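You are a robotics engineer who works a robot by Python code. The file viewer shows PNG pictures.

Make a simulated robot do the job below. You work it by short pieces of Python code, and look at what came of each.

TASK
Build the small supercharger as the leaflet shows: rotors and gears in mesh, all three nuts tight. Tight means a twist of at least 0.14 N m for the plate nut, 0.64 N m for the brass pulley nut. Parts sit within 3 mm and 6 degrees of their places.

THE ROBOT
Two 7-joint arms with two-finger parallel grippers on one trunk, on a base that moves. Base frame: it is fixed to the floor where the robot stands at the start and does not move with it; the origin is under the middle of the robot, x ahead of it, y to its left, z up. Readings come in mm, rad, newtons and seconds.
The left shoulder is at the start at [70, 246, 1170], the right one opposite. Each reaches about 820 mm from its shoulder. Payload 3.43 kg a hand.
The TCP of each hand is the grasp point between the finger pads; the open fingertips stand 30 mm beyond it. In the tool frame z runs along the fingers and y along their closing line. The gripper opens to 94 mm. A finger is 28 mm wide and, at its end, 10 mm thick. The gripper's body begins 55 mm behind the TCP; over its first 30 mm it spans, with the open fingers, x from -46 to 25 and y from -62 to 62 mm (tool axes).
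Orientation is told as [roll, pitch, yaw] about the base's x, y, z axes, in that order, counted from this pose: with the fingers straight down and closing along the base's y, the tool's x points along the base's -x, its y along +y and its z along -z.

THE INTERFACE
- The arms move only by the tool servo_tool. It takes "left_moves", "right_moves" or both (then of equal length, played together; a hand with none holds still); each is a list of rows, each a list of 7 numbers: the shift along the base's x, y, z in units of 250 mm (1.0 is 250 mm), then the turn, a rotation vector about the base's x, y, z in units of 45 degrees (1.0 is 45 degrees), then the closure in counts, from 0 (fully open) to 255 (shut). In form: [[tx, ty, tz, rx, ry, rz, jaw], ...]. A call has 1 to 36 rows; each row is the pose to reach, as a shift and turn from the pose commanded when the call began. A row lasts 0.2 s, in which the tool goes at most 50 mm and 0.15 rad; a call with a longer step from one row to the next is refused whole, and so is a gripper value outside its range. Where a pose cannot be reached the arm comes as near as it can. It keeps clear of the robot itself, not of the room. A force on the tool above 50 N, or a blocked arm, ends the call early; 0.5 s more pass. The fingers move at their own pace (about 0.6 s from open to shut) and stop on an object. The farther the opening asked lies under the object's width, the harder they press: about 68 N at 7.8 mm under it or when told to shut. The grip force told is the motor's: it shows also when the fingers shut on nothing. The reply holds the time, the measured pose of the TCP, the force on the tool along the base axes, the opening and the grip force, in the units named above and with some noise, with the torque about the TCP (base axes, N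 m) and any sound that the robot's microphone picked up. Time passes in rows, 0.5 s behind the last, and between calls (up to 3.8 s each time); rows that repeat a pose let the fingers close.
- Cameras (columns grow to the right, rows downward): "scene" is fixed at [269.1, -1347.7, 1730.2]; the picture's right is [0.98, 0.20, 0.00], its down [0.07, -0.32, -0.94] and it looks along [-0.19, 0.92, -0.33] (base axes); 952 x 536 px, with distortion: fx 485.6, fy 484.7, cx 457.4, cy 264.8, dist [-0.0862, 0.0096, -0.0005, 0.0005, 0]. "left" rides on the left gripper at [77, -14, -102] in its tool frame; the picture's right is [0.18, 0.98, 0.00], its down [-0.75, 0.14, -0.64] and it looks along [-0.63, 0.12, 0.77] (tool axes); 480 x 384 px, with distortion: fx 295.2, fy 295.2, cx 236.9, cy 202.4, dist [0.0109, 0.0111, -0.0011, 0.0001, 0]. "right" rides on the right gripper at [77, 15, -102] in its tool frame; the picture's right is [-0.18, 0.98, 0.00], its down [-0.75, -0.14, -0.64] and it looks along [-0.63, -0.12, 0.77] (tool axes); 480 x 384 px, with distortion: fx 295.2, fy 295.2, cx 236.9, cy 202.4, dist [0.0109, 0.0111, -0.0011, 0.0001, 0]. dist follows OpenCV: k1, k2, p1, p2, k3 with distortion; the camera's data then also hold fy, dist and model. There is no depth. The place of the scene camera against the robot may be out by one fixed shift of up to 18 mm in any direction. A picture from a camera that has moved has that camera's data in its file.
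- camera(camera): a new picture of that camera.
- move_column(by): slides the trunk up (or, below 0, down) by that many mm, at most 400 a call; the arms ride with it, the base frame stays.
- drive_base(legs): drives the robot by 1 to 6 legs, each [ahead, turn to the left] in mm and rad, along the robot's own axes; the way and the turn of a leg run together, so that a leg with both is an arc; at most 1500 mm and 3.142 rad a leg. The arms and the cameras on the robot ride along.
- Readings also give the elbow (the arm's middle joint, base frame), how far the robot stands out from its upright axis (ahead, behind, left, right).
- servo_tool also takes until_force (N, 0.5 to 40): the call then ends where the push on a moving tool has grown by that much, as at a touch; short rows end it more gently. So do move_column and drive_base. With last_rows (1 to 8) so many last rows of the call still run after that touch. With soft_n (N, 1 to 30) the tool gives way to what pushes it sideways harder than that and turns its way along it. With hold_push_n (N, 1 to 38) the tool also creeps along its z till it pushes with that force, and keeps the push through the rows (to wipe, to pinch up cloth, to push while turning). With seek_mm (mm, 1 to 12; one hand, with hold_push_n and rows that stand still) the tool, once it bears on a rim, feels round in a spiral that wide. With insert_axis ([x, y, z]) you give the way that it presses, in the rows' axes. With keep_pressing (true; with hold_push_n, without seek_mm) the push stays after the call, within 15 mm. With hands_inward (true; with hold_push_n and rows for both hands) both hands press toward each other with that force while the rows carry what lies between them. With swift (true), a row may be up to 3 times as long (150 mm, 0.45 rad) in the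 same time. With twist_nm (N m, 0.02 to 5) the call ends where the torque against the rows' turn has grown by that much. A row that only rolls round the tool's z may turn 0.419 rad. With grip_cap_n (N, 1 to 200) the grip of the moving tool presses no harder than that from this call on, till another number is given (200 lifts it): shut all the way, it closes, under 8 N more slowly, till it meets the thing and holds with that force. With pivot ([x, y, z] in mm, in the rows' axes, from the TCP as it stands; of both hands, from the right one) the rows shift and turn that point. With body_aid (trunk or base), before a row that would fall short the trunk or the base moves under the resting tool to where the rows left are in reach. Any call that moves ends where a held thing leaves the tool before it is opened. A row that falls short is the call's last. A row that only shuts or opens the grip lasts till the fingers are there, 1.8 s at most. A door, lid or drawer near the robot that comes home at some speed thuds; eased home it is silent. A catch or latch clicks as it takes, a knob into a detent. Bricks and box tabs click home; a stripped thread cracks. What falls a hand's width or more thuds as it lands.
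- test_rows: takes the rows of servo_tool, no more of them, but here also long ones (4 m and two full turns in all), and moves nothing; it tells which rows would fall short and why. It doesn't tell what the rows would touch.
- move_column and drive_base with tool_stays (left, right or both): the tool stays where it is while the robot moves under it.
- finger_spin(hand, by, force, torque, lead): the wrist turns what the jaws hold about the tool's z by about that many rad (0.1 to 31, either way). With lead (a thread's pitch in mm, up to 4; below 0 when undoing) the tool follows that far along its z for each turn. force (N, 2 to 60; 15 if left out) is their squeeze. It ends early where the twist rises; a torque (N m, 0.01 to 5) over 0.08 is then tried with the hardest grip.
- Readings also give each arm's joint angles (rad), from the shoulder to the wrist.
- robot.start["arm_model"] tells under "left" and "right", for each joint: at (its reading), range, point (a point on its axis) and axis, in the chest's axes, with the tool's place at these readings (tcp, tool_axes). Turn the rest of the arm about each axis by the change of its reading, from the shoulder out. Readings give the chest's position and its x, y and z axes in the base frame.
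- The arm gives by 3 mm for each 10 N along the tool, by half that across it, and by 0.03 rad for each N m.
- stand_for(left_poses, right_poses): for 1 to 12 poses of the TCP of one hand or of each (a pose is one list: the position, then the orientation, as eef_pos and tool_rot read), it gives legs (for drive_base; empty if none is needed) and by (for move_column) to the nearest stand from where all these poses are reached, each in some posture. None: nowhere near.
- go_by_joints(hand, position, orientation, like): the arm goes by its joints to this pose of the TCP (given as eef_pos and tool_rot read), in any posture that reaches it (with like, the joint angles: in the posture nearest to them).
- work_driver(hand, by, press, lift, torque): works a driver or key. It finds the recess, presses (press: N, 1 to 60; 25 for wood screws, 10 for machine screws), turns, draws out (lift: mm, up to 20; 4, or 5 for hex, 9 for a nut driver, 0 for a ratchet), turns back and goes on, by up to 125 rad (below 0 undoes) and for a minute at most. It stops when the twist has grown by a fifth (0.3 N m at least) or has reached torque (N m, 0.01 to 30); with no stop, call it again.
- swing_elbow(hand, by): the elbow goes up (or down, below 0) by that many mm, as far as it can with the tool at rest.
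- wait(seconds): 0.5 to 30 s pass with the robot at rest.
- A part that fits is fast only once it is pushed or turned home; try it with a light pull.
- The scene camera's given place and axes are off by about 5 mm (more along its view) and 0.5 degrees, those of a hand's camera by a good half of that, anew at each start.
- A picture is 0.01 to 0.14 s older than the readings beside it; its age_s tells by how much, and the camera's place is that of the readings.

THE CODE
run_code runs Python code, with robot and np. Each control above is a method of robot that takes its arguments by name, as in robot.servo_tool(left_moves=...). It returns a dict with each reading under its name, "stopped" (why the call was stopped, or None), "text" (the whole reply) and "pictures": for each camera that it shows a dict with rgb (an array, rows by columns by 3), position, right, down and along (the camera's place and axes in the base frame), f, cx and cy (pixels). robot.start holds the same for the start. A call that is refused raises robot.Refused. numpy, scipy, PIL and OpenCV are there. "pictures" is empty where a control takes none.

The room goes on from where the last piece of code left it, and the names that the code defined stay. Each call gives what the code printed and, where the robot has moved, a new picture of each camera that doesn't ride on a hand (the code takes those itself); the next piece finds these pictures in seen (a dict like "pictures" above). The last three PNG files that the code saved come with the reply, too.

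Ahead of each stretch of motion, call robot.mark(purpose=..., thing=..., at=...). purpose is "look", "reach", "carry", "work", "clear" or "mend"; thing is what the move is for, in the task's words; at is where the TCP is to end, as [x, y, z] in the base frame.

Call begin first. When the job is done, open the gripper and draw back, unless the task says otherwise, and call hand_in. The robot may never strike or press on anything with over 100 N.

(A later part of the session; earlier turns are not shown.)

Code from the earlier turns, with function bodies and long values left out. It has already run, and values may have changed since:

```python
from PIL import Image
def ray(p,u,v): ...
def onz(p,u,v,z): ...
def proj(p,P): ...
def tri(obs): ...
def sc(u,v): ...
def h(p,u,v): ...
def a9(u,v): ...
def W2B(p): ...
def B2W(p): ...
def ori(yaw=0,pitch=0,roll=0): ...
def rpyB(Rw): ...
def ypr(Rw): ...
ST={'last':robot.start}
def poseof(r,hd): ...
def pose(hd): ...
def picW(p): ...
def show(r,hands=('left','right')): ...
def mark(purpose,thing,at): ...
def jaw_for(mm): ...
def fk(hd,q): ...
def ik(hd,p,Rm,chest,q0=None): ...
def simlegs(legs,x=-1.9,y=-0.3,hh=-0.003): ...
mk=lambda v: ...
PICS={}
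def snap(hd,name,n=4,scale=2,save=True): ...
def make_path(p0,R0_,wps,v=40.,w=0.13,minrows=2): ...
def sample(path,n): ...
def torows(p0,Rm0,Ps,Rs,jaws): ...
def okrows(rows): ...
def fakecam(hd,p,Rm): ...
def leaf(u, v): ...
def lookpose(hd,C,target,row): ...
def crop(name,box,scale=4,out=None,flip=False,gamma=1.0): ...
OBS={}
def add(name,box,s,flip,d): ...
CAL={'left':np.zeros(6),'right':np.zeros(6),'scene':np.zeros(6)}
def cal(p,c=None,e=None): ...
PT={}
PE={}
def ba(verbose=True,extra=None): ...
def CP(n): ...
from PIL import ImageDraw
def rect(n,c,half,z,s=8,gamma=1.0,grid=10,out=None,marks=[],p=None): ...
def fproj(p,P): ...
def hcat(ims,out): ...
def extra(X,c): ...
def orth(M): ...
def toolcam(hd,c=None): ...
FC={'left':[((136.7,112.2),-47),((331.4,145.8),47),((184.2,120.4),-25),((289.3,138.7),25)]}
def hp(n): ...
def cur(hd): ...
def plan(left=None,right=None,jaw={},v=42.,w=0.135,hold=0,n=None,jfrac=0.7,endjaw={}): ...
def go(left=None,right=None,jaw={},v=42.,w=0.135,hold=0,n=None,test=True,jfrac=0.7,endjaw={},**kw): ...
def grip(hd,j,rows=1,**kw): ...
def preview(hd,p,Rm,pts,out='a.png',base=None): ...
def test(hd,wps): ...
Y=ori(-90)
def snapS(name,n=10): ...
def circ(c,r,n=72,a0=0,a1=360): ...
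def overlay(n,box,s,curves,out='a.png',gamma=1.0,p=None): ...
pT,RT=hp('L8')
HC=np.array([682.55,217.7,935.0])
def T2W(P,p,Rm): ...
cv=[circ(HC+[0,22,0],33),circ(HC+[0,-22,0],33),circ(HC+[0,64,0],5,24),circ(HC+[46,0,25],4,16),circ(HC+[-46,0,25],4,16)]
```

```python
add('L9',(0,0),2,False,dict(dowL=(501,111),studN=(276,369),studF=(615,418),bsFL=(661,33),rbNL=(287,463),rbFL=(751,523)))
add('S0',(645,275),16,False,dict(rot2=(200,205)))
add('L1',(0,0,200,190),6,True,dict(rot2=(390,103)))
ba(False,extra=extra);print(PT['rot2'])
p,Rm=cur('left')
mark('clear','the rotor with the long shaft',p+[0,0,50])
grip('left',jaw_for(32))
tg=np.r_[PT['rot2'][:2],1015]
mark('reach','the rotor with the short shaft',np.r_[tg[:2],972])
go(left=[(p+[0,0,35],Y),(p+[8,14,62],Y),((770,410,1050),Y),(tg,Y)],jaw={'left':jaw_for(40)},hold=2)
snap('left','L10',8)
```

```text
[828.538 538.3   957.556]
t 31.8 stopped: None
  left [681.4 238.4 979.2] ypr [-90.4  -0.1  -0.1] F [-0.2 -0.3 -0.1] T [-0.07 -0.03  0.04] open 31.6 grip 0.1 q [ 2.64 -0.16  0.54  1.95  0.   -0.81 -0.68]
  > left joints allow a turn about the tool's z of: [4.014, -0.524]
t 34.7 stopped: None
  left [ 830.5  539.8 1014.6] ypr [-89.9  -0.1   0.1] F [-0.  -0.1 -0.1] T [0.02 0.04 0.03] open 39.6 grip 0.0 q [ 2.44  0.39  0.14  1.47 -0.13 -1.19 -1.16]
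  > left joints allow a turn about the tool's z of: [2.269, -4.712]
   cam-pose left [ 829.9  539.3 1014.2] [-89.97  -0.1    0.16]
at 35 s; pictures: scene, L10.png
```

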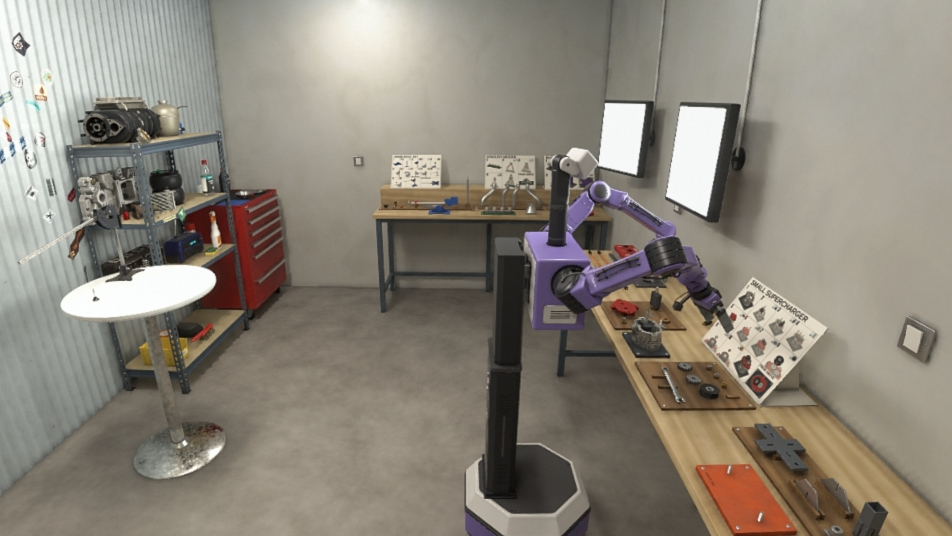

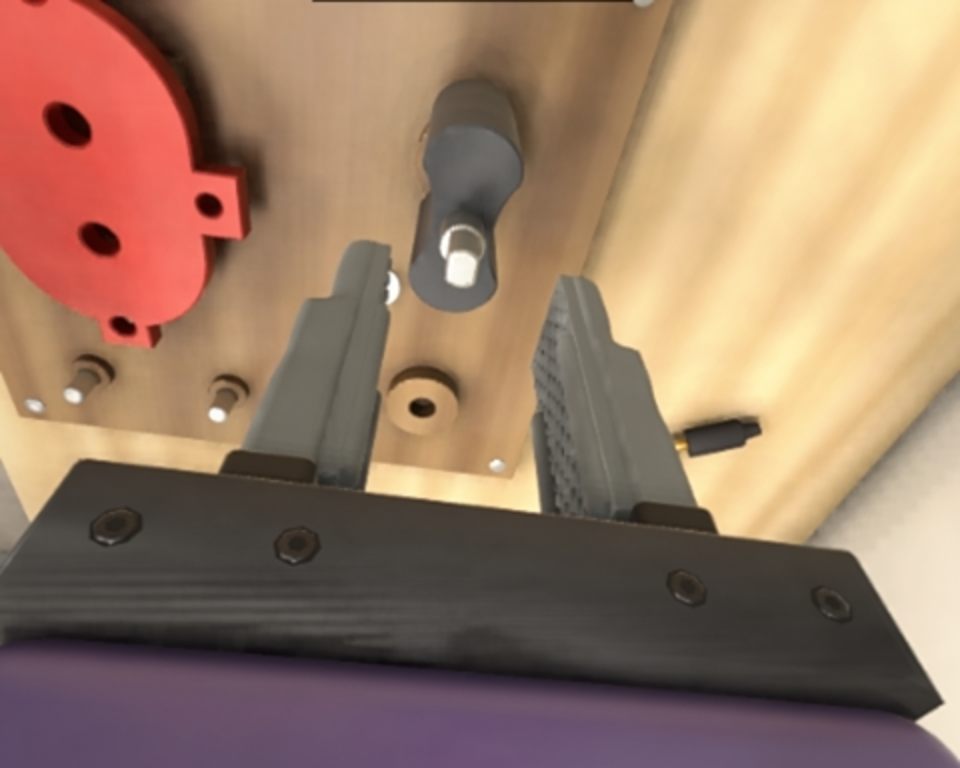

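```python
add('L10',(0,0),2,False,dict(pl_hL=(68,124),pl_hR=(99,238),pl_sF=(208,205),pl_dR=(122,326),pinN=(73,395),pinF=(217,413),lbNR=(34,405),lbFR=(497,465)))
ba(False,extra=extra)
crop('L10',(190,30,280,165),8,out='a.png')
hcat([rect('L10',(828,537),(25,42),930,9),rect('L10',(828,537),(12,12),956,19,grid=2)],'c.png')
print(PE['L10'],hp('L10')[0])
```

```text
[-0.029  0.    -0.1   -0.    -0.     0.   ] [ 829.901  539.295 1014.205]
at 35 s; pictures: a.png, c.png
```

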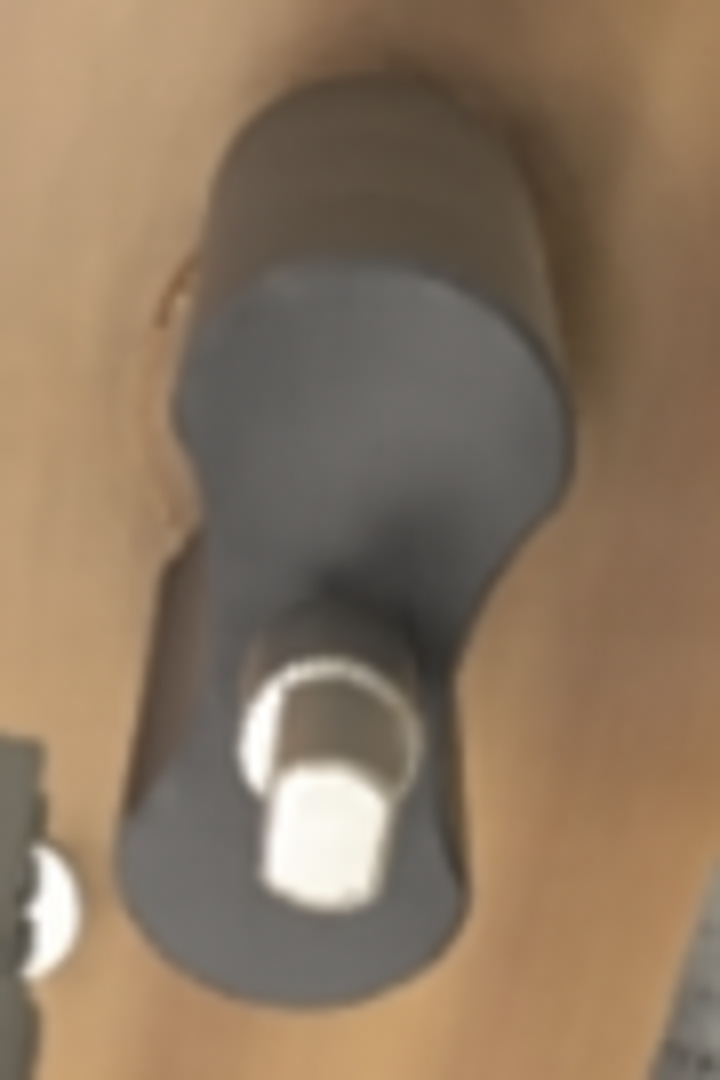

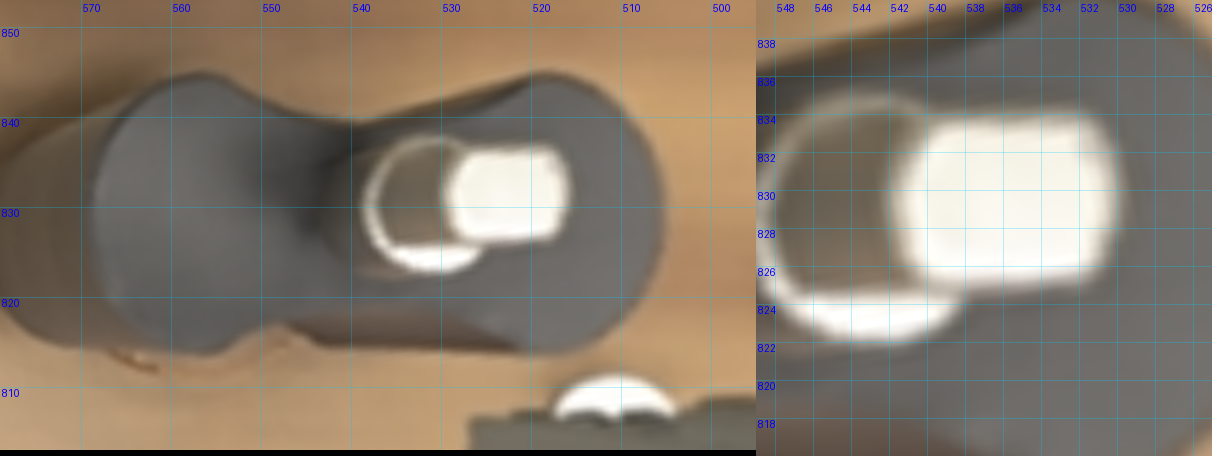

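```python
go(left=[((829.3,537.0,976.8),Y)],jaw={'left':jaw_for(22)},v=20,hold=2,endjaw={'left':255})
snap('left','L11',6)
p,Rm=cur('left')
if 7<ST['last']['left_opening']<10:
    mark('carry','the rotor with the short shaft',(682.6,195,980))
    go(left=[(p+[0,0,18],Rm)],v=4,until_force=12)
    snap('left','L12',6)
```

```text
t 36.3 stopped: None
  left [828.2 536.9 977.8] ypr [-89.8  -0.   -0.3] F [-0.6  0.7 -0.1] T [ 0.04 -0.01  0.  ] open 8.3 grip 68.1 q [ 2.37  0.38  0.14  1.48 -0.16 -1.11 -1.18]
  > left joints allow a turn about the tool's z of: [2.269, -4.887]
   cam-pose left [829.1 536.  977.7] [-89.89  -0.1   -0.35]
t 38.0 stopped: None
  left [827.4 537.3 995.8] ypr [-89.9  -0.1  -0.3] F [-1.  -0.  -2.8] T [-0.01  0.01 -0.02] open 8.3 grip 67.9 q [ 2.4   0.38  0.14  1.48 -0.14 -1.15 -1.16]
  > left joints allow a turn about the tool's z of: [2.269, -4.712]
   cam-pose left [828.2 536.1 995.1] [-89.88  -0.13  -0.35]
at 38 s; pictures: scene, L11.png, L12.png
```

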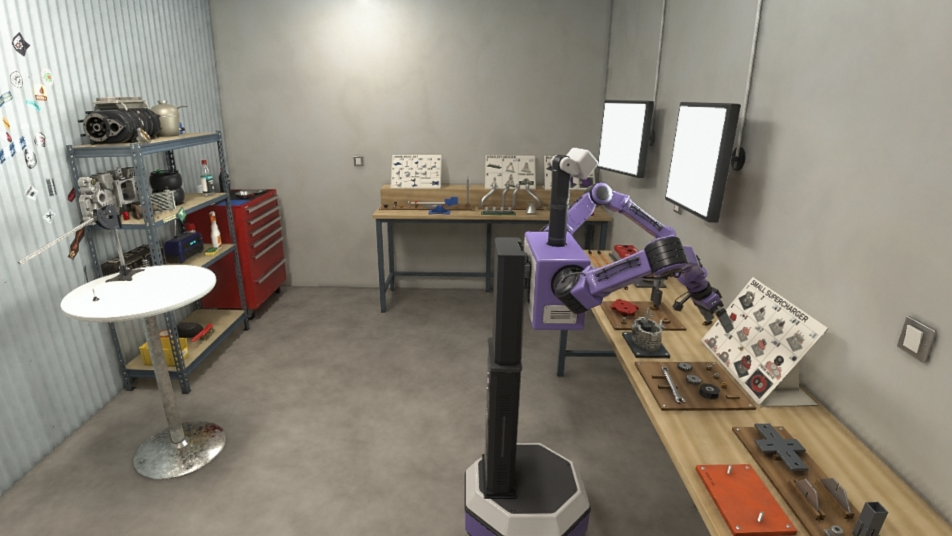

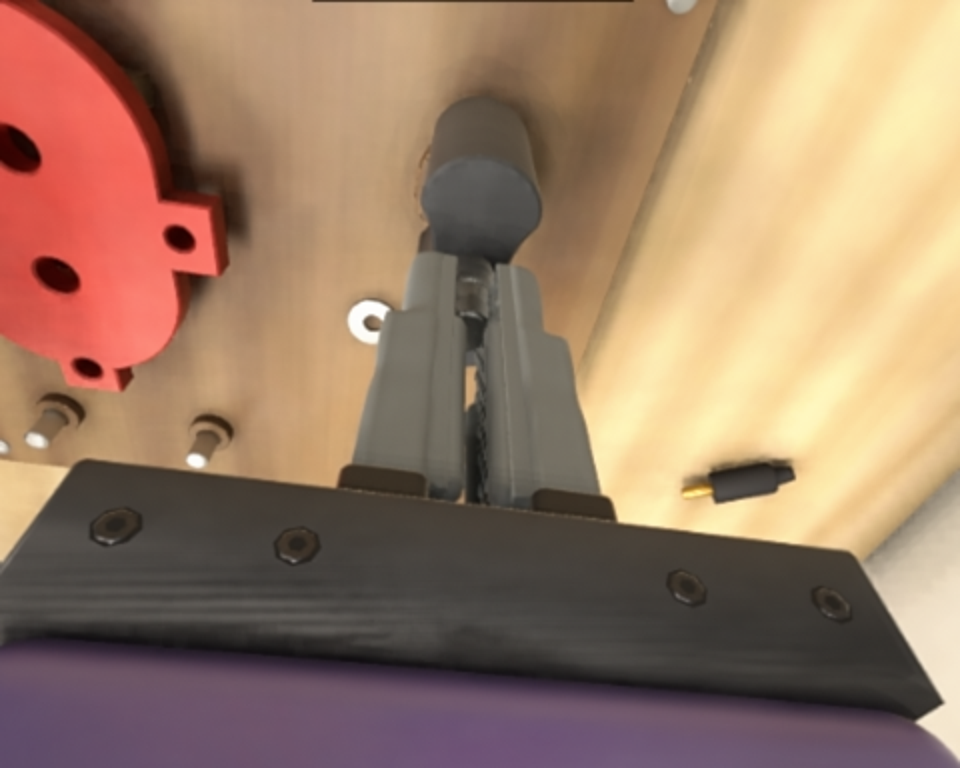

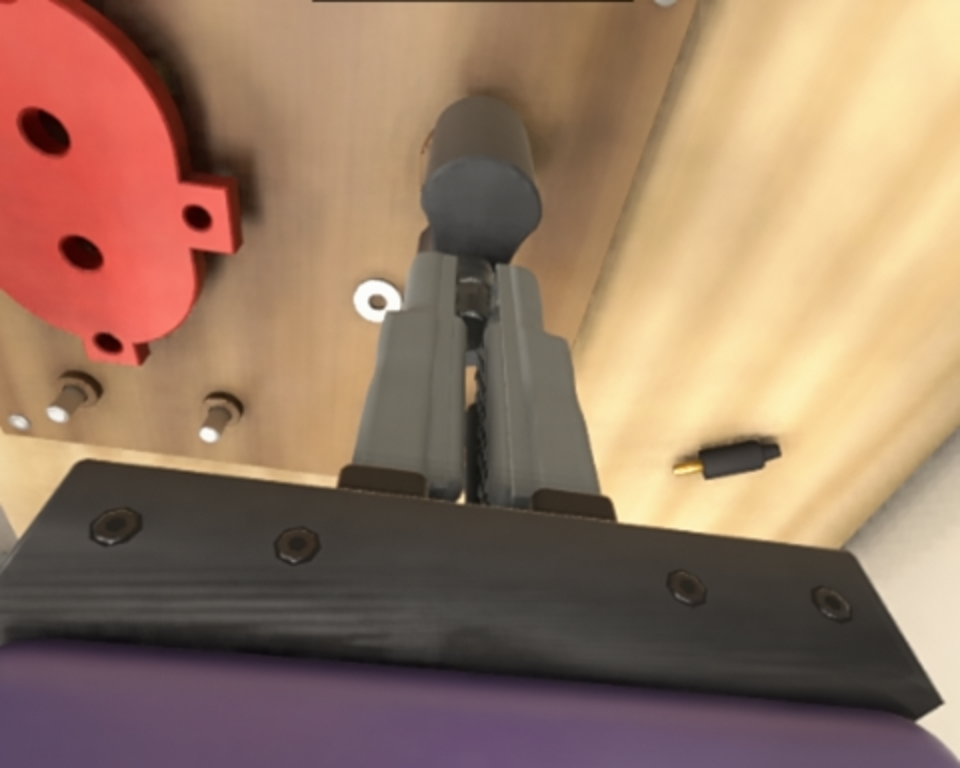

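```python
mark('carry','the rotor with the short shaft',(682.6,195,981))
go(left=[((825,528,1035),ori(-85)),((790,390,1078),ori(-45)),((752,255,1082),ori(-8)),((718,201,1080),ori(0)),((682.6,195,1070),ori(0))],
   right=[((775,-15,1015),ori(0))],v=28,hold=3)
snap('left','L13',8);snap('right','R5',8)
```

```text
t 42.1 stopped: None
  left [ 683.   195.1 1071.3] ypr [0.  0.2 0.4] F [ 0.3  0.5 -2.6] T [0.   0.02 0.05] open 8.3 grip 68.0 q [ 2.74 -0.1   0.69  1.81  0.08 -1.14  1.1 ]
  right [ 775.2  -15.9 1015.7] ypr [ 0.3  0.3 -0.1] F [-0.3 -0.  -0.4] T [ 0.01  0.02 -0.02] open 94.0 grip 0.0 q [ 2.34  0.71  0.72  1.82  1.66  1.41 -2.76]
  > left joints allow a turn about the tool's z of: [5.76, -1.047]
  > right joints allow a turn about the tool's z of: [6.283, -0.175]
   cam-pose left [ 682.1  195.7 1070. ] [0.1  0.25 0.36]
   cam-pose right [ 773.8  -15.6 1015.6] [ 0.14  0.31 -0.11]
at 42 s; pictures: scene, L13.png, R5.png
```

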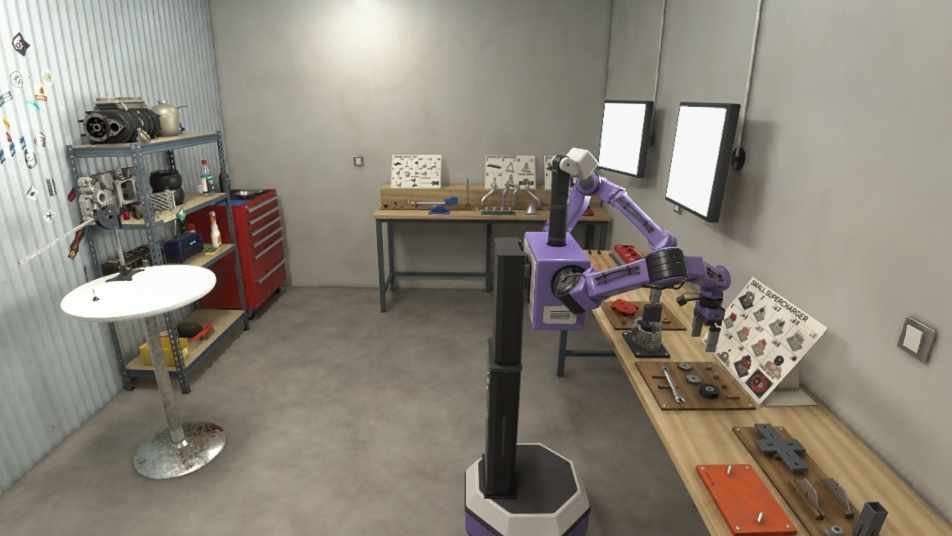

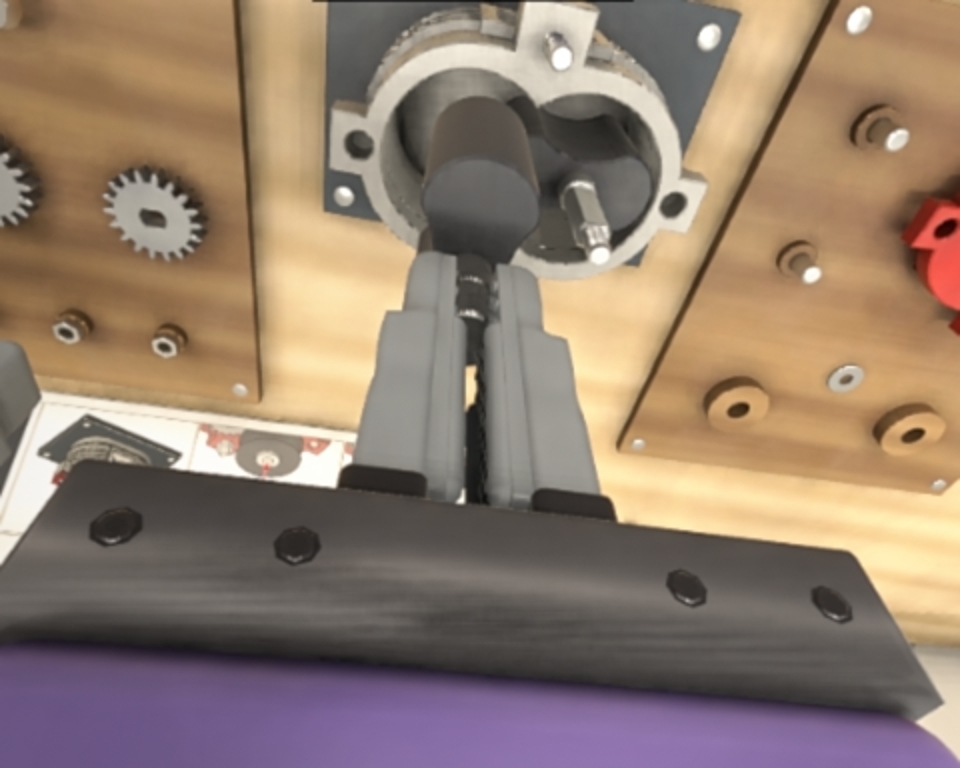

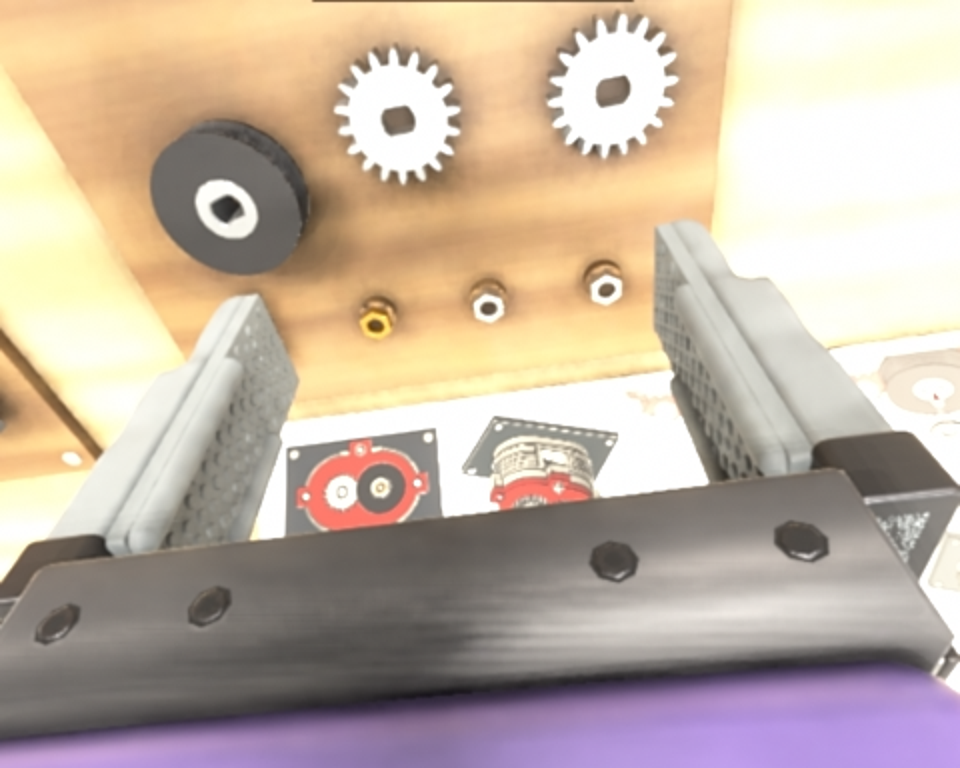

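```python
add('L13',(0,0),2,False,dict(dowL=(674,204),dowR=(359,144),studN=(561,56),bsFR=(343,196),bsNL=(709,37),lbNR=(859,19),pinN=(896,139),pinF=(811,273),washer=(846,378),lbFR=(639,444),lbFL=(939,485),rbFL=(240,390),nutA=(167,346),nutB=(67,332),gearA=(153,217),shaft=(599,254)))
add('R5',(0,0),2,False,dict(nutA=(606,289),nutB=(488,307),nutC=(376,324),gearA=(613,90),gearB=(398,120),pulley=(227,208)))
add('S0',(560,220),5,False,dict(nutC=(820,820)))
ba(extra=extra)
pT,RT=hp('L13')
HC=(PT['dowL']+PT['dowR'])/2;print(HC)
cv=[circ(HC+[0,22,0],33.7),circ(HC+[0,-22,0],33.7),circ(HC+[0,64,0],5.5,24),circ(HC+[0,-64,0],5.5,24),circ(HC+[-46,0,25],4,16),circ(HC+[0,38,-2],16,30,0,180),circ(HC+[0,22,59],4,16)]
for z in (47.5,107.5): cv.append(T2W(circ((16,0,z),16,40,-90,90),pT,RT))
overlay('L13',(160,0,360,170),7,cv)
hcat([Image.fromarray(PICS[n]['rgb']).crop((200,40,280,170)).resize((560,910),Image.BICUBIC) for n in ('L11','L12','L13')],'b.png')
```

```text
L0 rms 0.2 {} [-0.  -0.3  0.6]
L1 rms 0.23 {} [ 0.1 -0.1 -0.1]
R1 rms 0.27 {} [ 0.1 -0.1  0. ]
R0 rms 0.21 {} [ 0.  -0.1 -0.4]
S0 rms 0.24 {} [0. 0. 0.]
L2 rms 0.22 {} [ 0.1 -0.   0. ]
L4 rms 0.29 {} [ 0.   0.2 -0.2]
L3 rms 0.24 {} [0.1 0.2 0.1]
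L8 rms 0.28 {} [-0.1 -0.1  0.4]
L5 rms 0.39 {'flR': [1.0, -0.2]} [-0.1 -0.   0.3]
L9 rms 0.23 {} [ 0.1 -0.4 -0.7]
L10 rms 0.18 {} [-0.   0.1 -0.1]
L13 rms 0.22 {} [-0.1  0.2 -0. ]
R5 rms 0.12 {} [-0.1  0.1  0. ]
left [ 1.23  0.27 -1.1 ] [ 3.5 -2.1  0.6] +- [0.41 1.24 1.41] [1.4 1.1 1.1]
right [ 1.19 -0.51  0.93] [ 3.4 -6.2 -0.3] +- [0.87 1.4  1.48] [2.3 2.  1.9]
scene [  0.03   6.05 -15.64] [0.5 2.3 0.6] +- [5.96 6.09 5.63] [2.7 2.8 3.8]
washer [795.9 470.8 863. ] [0.6 0.6 2. ]
pl_sF [730.4 508.1 885.6] [0.5 0.5 1.9]
pl_hR [684.8 484.6 885.2] [0.5 0.5 1.9]
pl_dR [686.  442.3 885.4] [0.5 0.4 1.9]
pinF [722.4 392.  882. ] [0.4 0.4 1.9]
pinN [652.1 391.9 882.2] [0.4 0.4 1.9]
lbFR [880.8 359.2 860.1] [0.4 0.4 1.9]
lbNR [614.2 358.8 860.1] [0.5 0.4 1.9]
bsFL [733.2 296.  862.2] [0.4 0.4 1.9]
bsNL [631.3 295.8 862.5] [0.4 0.4 1.9]
dowL [682.2 281.1 934.6] [0.3 0.3 1.9]
studF [727.8 216.9 959.5] [0.4 0.4 1.9]
pl_hL [683.7 528.7 885.2] [0.5 0.5 1.9]
lbFL [880.2 605.2 860.2] [0.9 0.8 1.9]
rot1 [828.4 405.7 990.3] [0.5 0.6 2.1]
bsFR [733.3 137.6 862.4] [0.5 0.5 1.9]
bsNR [630.3 138.  862.5] [0.5 0.6 1.9]
dowR [682.2 152.8 934.6] [0.5 0.4 1.9]
flR [681.6 195.  873.9] [0.5 0.7 2.1]
rbFL [880.6  74.3 860.2] [0.7 0.6 1.9]
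rbNL [613.6  74.5 860.2] [0.5 0.6 1.9]
nutA [842.3  36.9 873.2] [0.7 0.6 2. ]
nutB [841.9 -18.4 873.3] [0.8 0.6 2. ]
gearA [759.5  42.  871.6] [0.6 0.5 2. ]
gearB [755.2 -39.5 871.5] [0.7 0.7 2. ]
pulley [ 773.1 -114.8  881. ] [0.8 0.9 2.1]
ring [672.3  -2.  886.8] [0.9 0.8 2.4]
rbNR [ 613.5 -170.   860.2] [1.2 1.2 1.9]
studN [636.  216.6 959.5] [0.4 0.4 1.9]
rot2 [828.  537.5 958.4] [1.4 0.8 2.5]
nutC [841.8 -73.5 872.7] [1.1 0.9 2.3]
[682.16  216.957 934.559]
at 42 s; pictures: a.png, b.png
```

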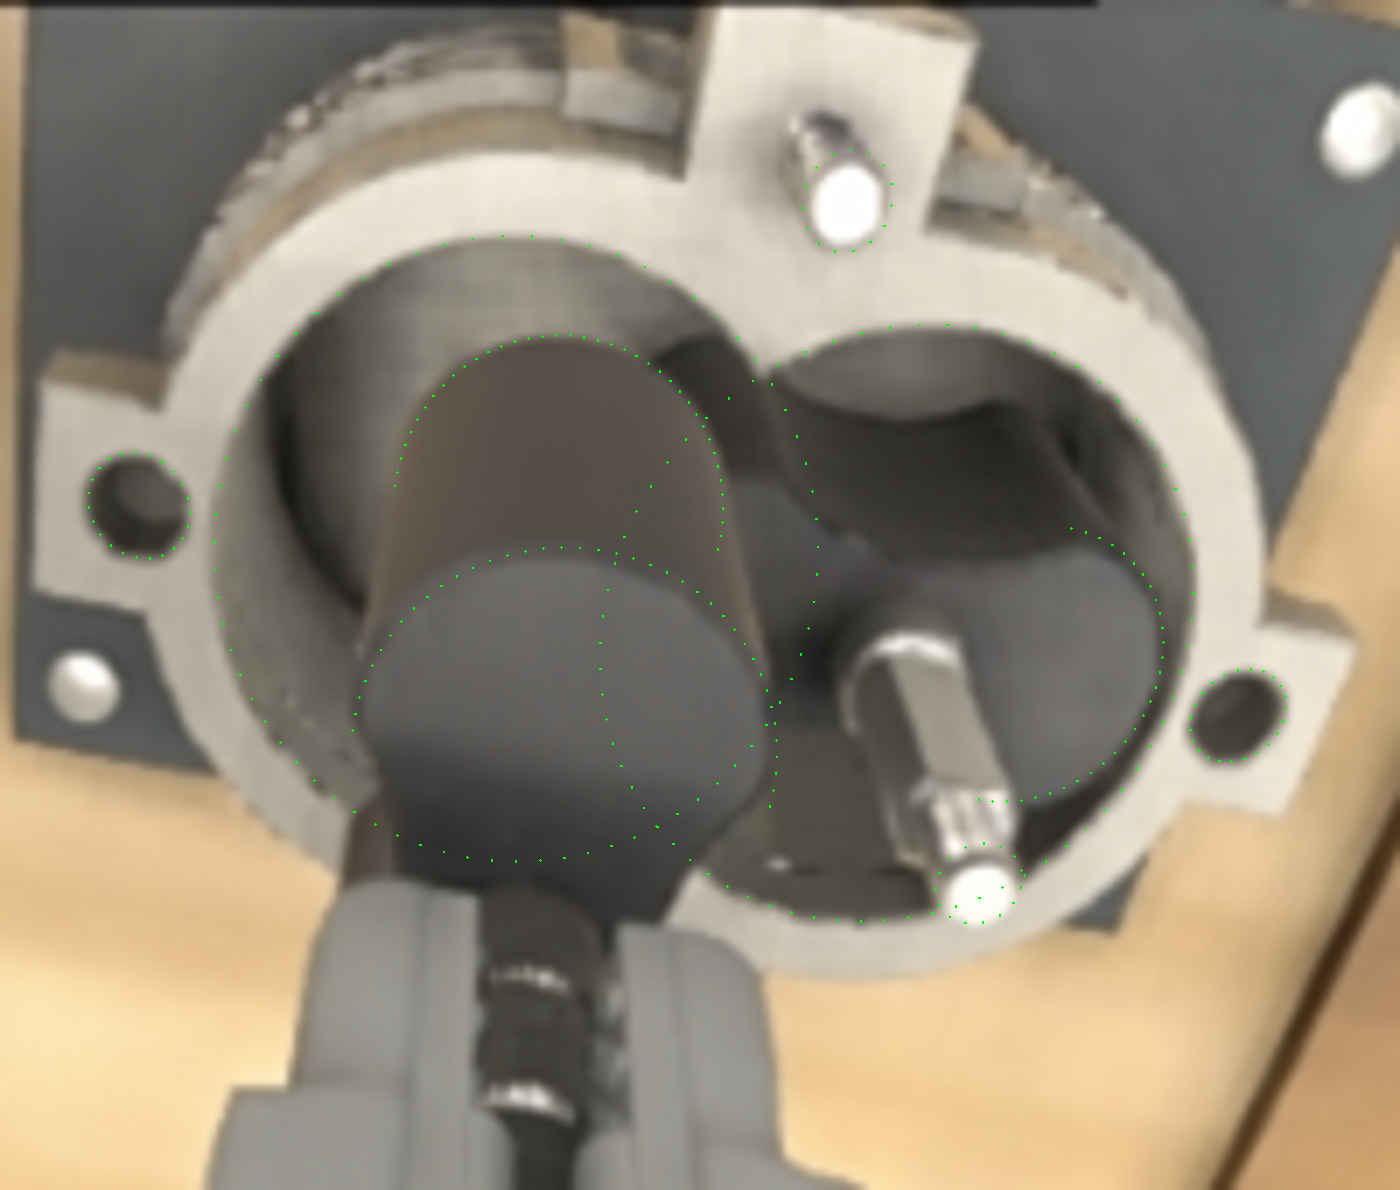

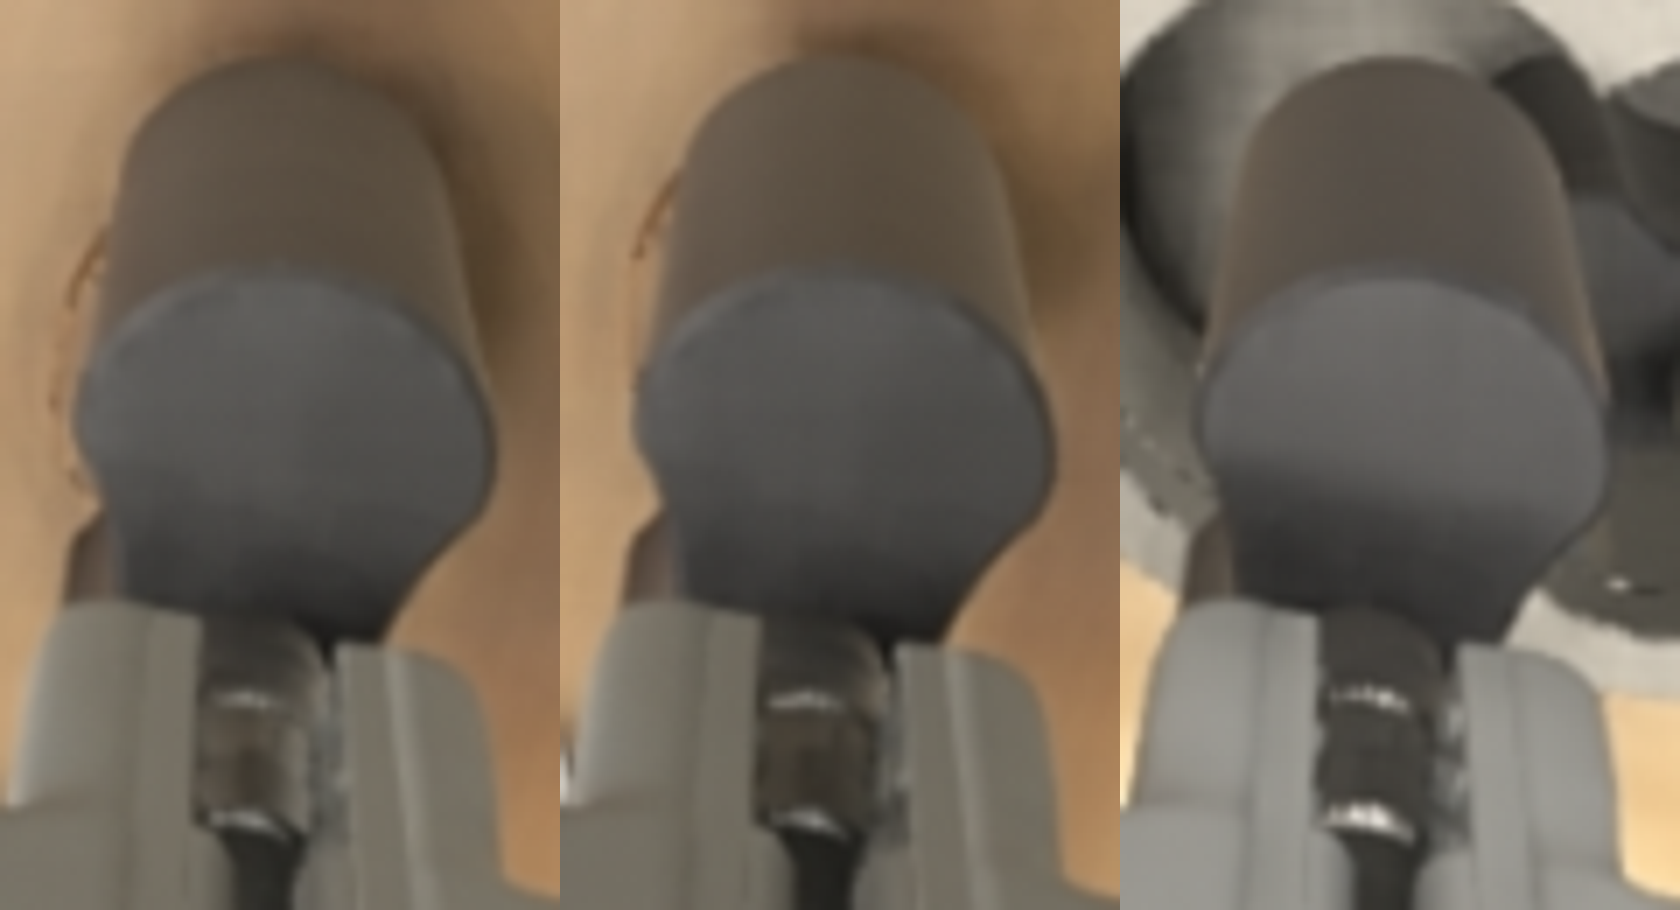

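```python
Z=ori(0)
go(left=[((682.2,194.9,1055),Z),((682.2,194.9,976),Z)],v=6,until_force=7)
snap('left','L14',6)
```

```text
t 46.4 stopped: None
  left [683.2 195.2 979.8] ypr [ 0.   0.2 -0.1] F [-0.5  1.3  2.3] T [ 0.08  0.12 -0.03] open 8.3 grip 68.2 q [ 2.59 -0.21  0.62  1.84 -0.02 -0.87  1.03]
  > left joints allow a turn about the tool's z of: [5.585, -0.349]
   cam-pose left [682.4 195.4 980.5] [ 0.13  0.27 -0.12]
at 46 s; pictures: scene, L14.png
```

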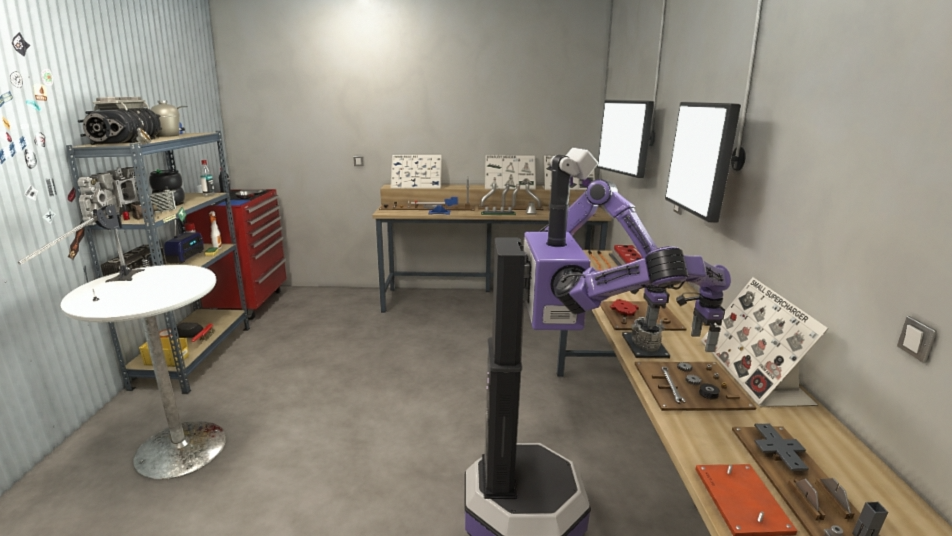

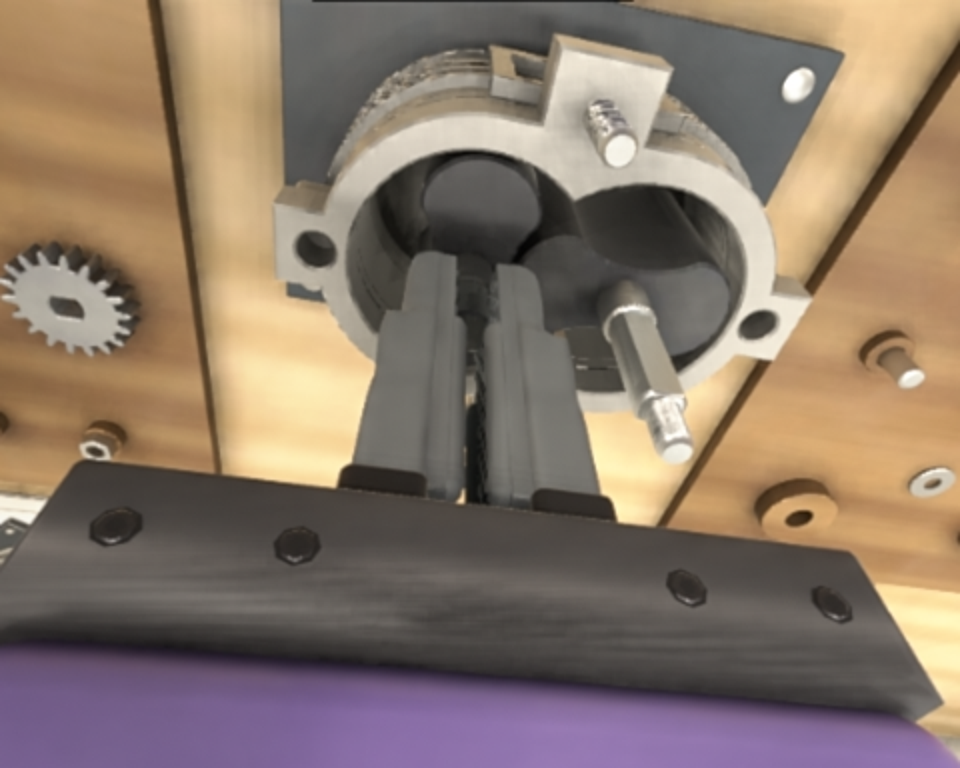

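```python
add('L14',(0,0),2,False,dict(dowL=(758,325),dowR=(316,248),studN=(620,149),bsNL=(798,84),pinF=(910,378),washer=(932,482),gearA=(66,308),nutA=(97,451),shaft=(677,452)))
p,Rm=cur('left')
mark('clear','the rotor with the short shaft',p+[0,0,50])
grip('left',jaw_for(22))
mark('reach','the first dowel pin',(652.1,391.9,902))
go(left=[(p+[0,0,30],Z),(p+[-4,10,58],ori(-5)),((665,290,1040),ori(-45)),((653,380,995),ori(-85)),((652.1,391.9,945),Y)],jaw={'left':jaw_for(30)},hold=2)
snap('left','L15',8)
```

```text
t 47.8 stopped: None
  left [683.6 195.1 979.9] ypr [ 0.   0.2 -0.1] F [-0.6  0.9 -0.3] T [-0.04 -0.    0.  ] open 22.3 grip 0.0 q [ 2.59 -0.21  0.62  1.84 -0.02 -0.87  1.02]
  > left joints allow a turn about the tool's z of: [5.585, -0.349]
t 51.4 stopped: None
  left [652.3 392.2 941.7] ypr [-90.4  -0.1  -0.2] F [ 0.  -0.5  0.9] T [-0.01  0.01 -0.01] open 30.2 grip 0.1 q [ 2.49  0.6   0.47  2.26 -0.9  -0.97 -0.27]
  > left joints allow a turn about the tool's z of: [2.967, -4.363]
   cam-pose left [653.  391.7 941.8] [-90.3   -0.14  -0.32]
at 51 s; pictures: scene, L15.png
```

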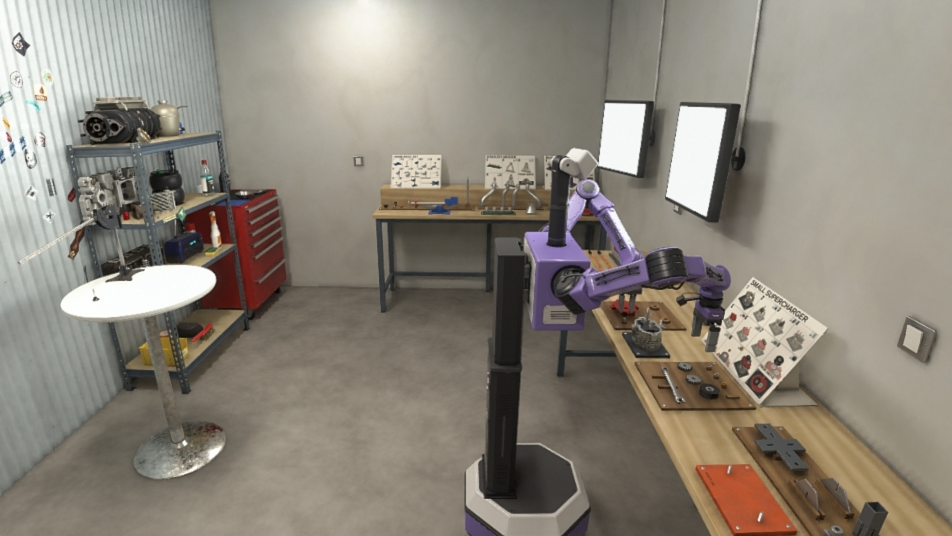

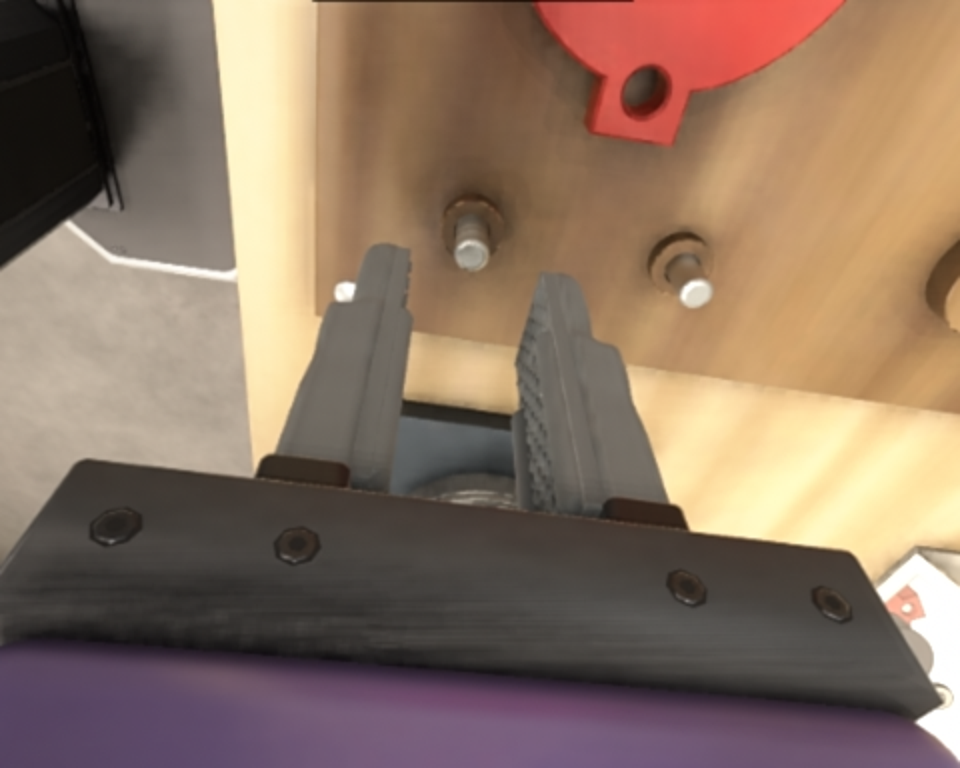

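```python
crop('L15',(200,80,380,170),9,out='a.png')
add('L15',(0,0),2,False,dict(pinN=(471,255),pinF=(696,293),pl_dR=(645,92)))
def extra(X,c):
    r=[]
    for g in (['lbFR','lbNR','rbFL','rbNL','rbNR','lbFL','lbNL'],['bsFL','bsNL','bsNR','bsFR'],['pinF','pinN'],['pl_sF','pl_hR','pl_dR','pl_dL','pl_hL','pl_sN'],['dowL','dowR'],['studF','studN'],['gearA','gearB'],['nutA','nutB']):
        z=np.array([X[k][2] for k in g if k in X])
        if len(z)>1: r+=list((z-z.mean())/0.3)
    # fingertip corners, same z, mirror y
    for hd,l in FC.items():
        tc=toolcam(hd,c[hd]);P=[onz(tc,*uv,30) for uv,y in l]
        for i in range(0,len(P),2):
            r+=[(P[i][1]+P[i+1][1])/0.25,(P[i][0]-P[i+1][0])/0.25]
        r.append((np.mean([x[0] for x in P])-12.9)/1.0)
    return np.array(r)
ba(False,extra=extra)
for k in ['pinN','pinF','dowL','dowR','shaft','studN','studF']: print(k,PT[k].round(2))
print(CAL,PE['L15'])
print([onz(toolcam('left'),*uv,30).round(2) for uv,y in FC['left']])
print(onz(cal(PICS['L15']),*OBS[('L15','pinN')],PT['pinN'][2]))
hcat([rect('L15',(652,392),15,z,16,grid=5) for z in (864,868,882)],'c.png')
```

```text
pinN [652.77 392.01 883.85]
pinF [722.96 392.07 883.82]
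dowL [682.51 281.3  936.02]
dowR [682.17 153.22 935.91]
shaft [681.83 238.8  997.31]
studN [636.32 217.14 961.16]
studF [727.93 217.22 961.17]
{'left': array([ 1.561,  1.003, -1.698,  0.005, -0.001, -0.001]), 'right': array([ 1.856,  0.112,  0.077,  0.004, -0.006, -0.001]), 'scene': array([ -0.631,   4.166, -11.818,   0.001,   0.001,   0.001])} [-0.401 -0.109  0.104 -0.     0.001  0.   ]
[array([ 12.4 , -48.56,  30.  ]), array([12.37, 48.5 , 30.  ]), array([ 12.45, -26.33,  30.  ]), array([12.34, 26.19, 30.  ])]
[653.454 391.946 883.851]
at 51 s; pictures: a.png, c.png
```

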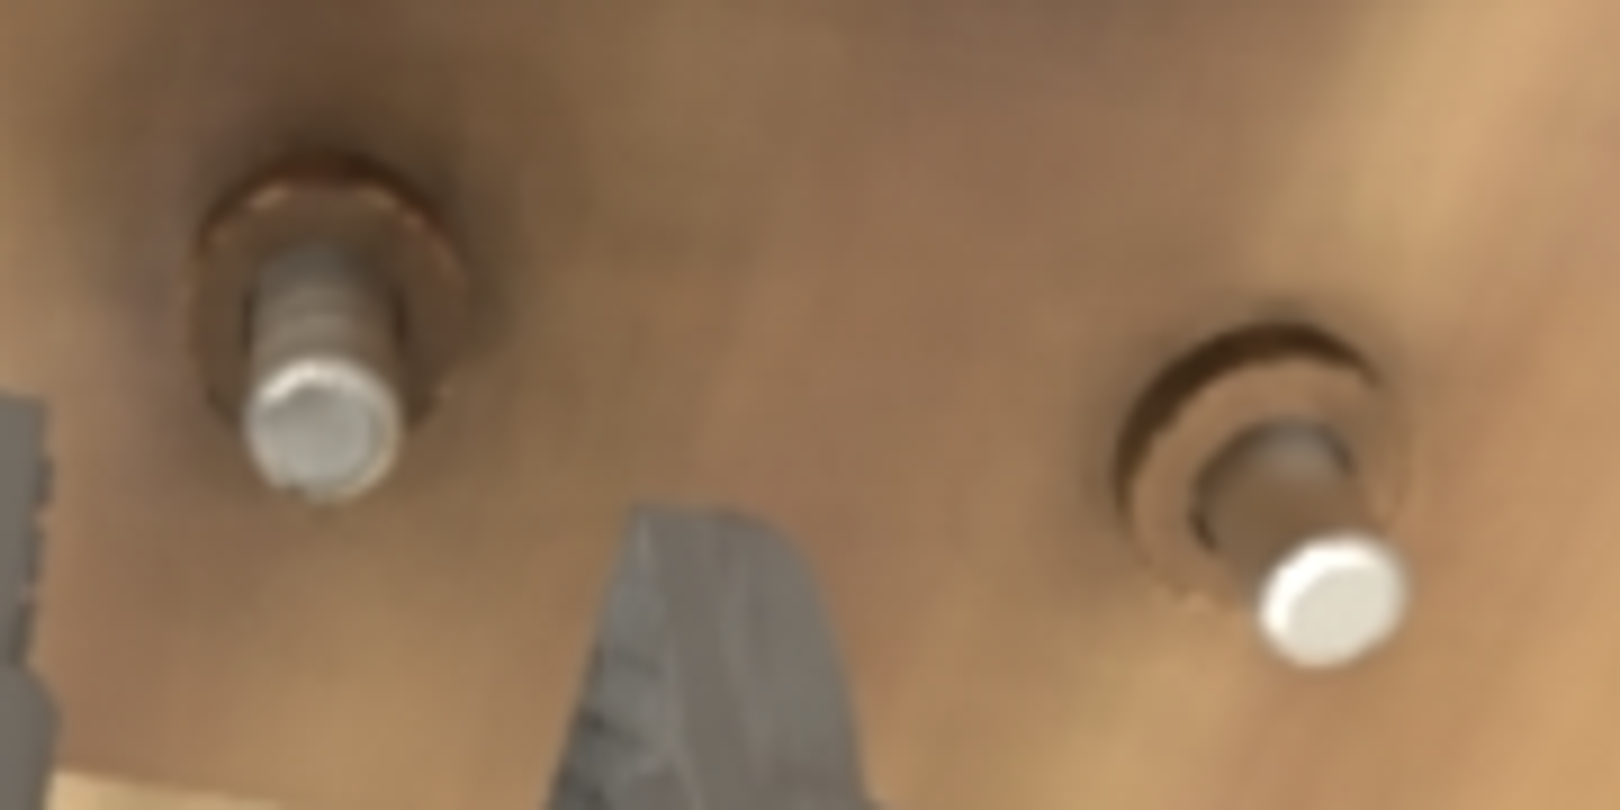

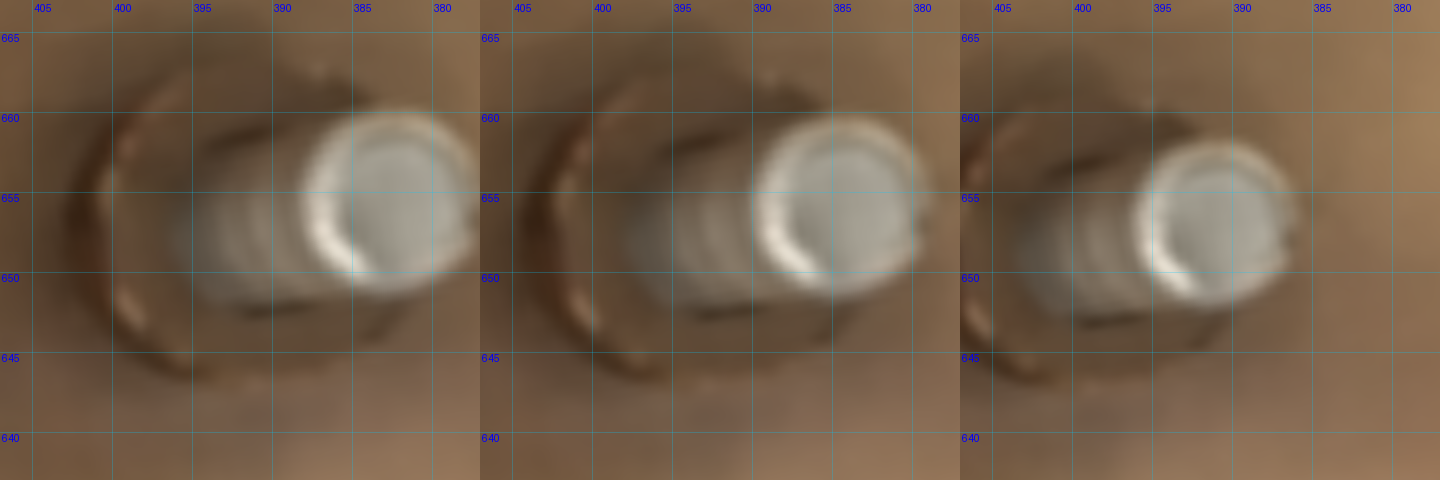

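```python
go(left=[((653.3,392.0,903.5),Y)],jaw={'left':jaw_for(20)},v=18,hold=2,endjaw={'left':255})
snap('left','L16',6)
p,Rm=cur('left')
if 7<ST['last']['left_opening']<11:
    mark('carry','the first dowel pin',(682.2,153.2,970))
    go(left=[(p+[0,0,13],Rm)],v=4.5,until_force=10)
    snap('left','L17',6)
```

```text
t 53.3 stopped: None
  left [652.5 391.4 904.2] ypr [-89.9  -0.3  -0.1] F [-0.6 -0.6 -0.6] T [-0.03 -0.   -0.01] open 8.2 grip 68.5 q [ 2.39  0.54  0.44  2.23 -1.03 -0.85 -0.23]
  > left joints allow a turn about the tool's z of: [2.967, -4.538]
   cam-pose left [652.7 391.1 903.9] [-89.87  -0.29  -0.01]
t 54.7 stopped: None
  left [653.4 392.1 916. ] ypr [-89.9  -0.3  -0.1] F [ 0.1  0.3 -0.8] T [0. 0. 0.] open 8.2 grip 67.9 q [ 2.42  0.57  0.45  2.24 -1.   -0.9  -0.23]
  > left joints allow a turn about the tool's z of: [2.967, -4.363]
   cam-pose left [653.5 390.5 916.2] [-89.79  -0.22   0.04]
at 55 s; pictures: scene, L16.png, L17.png
```

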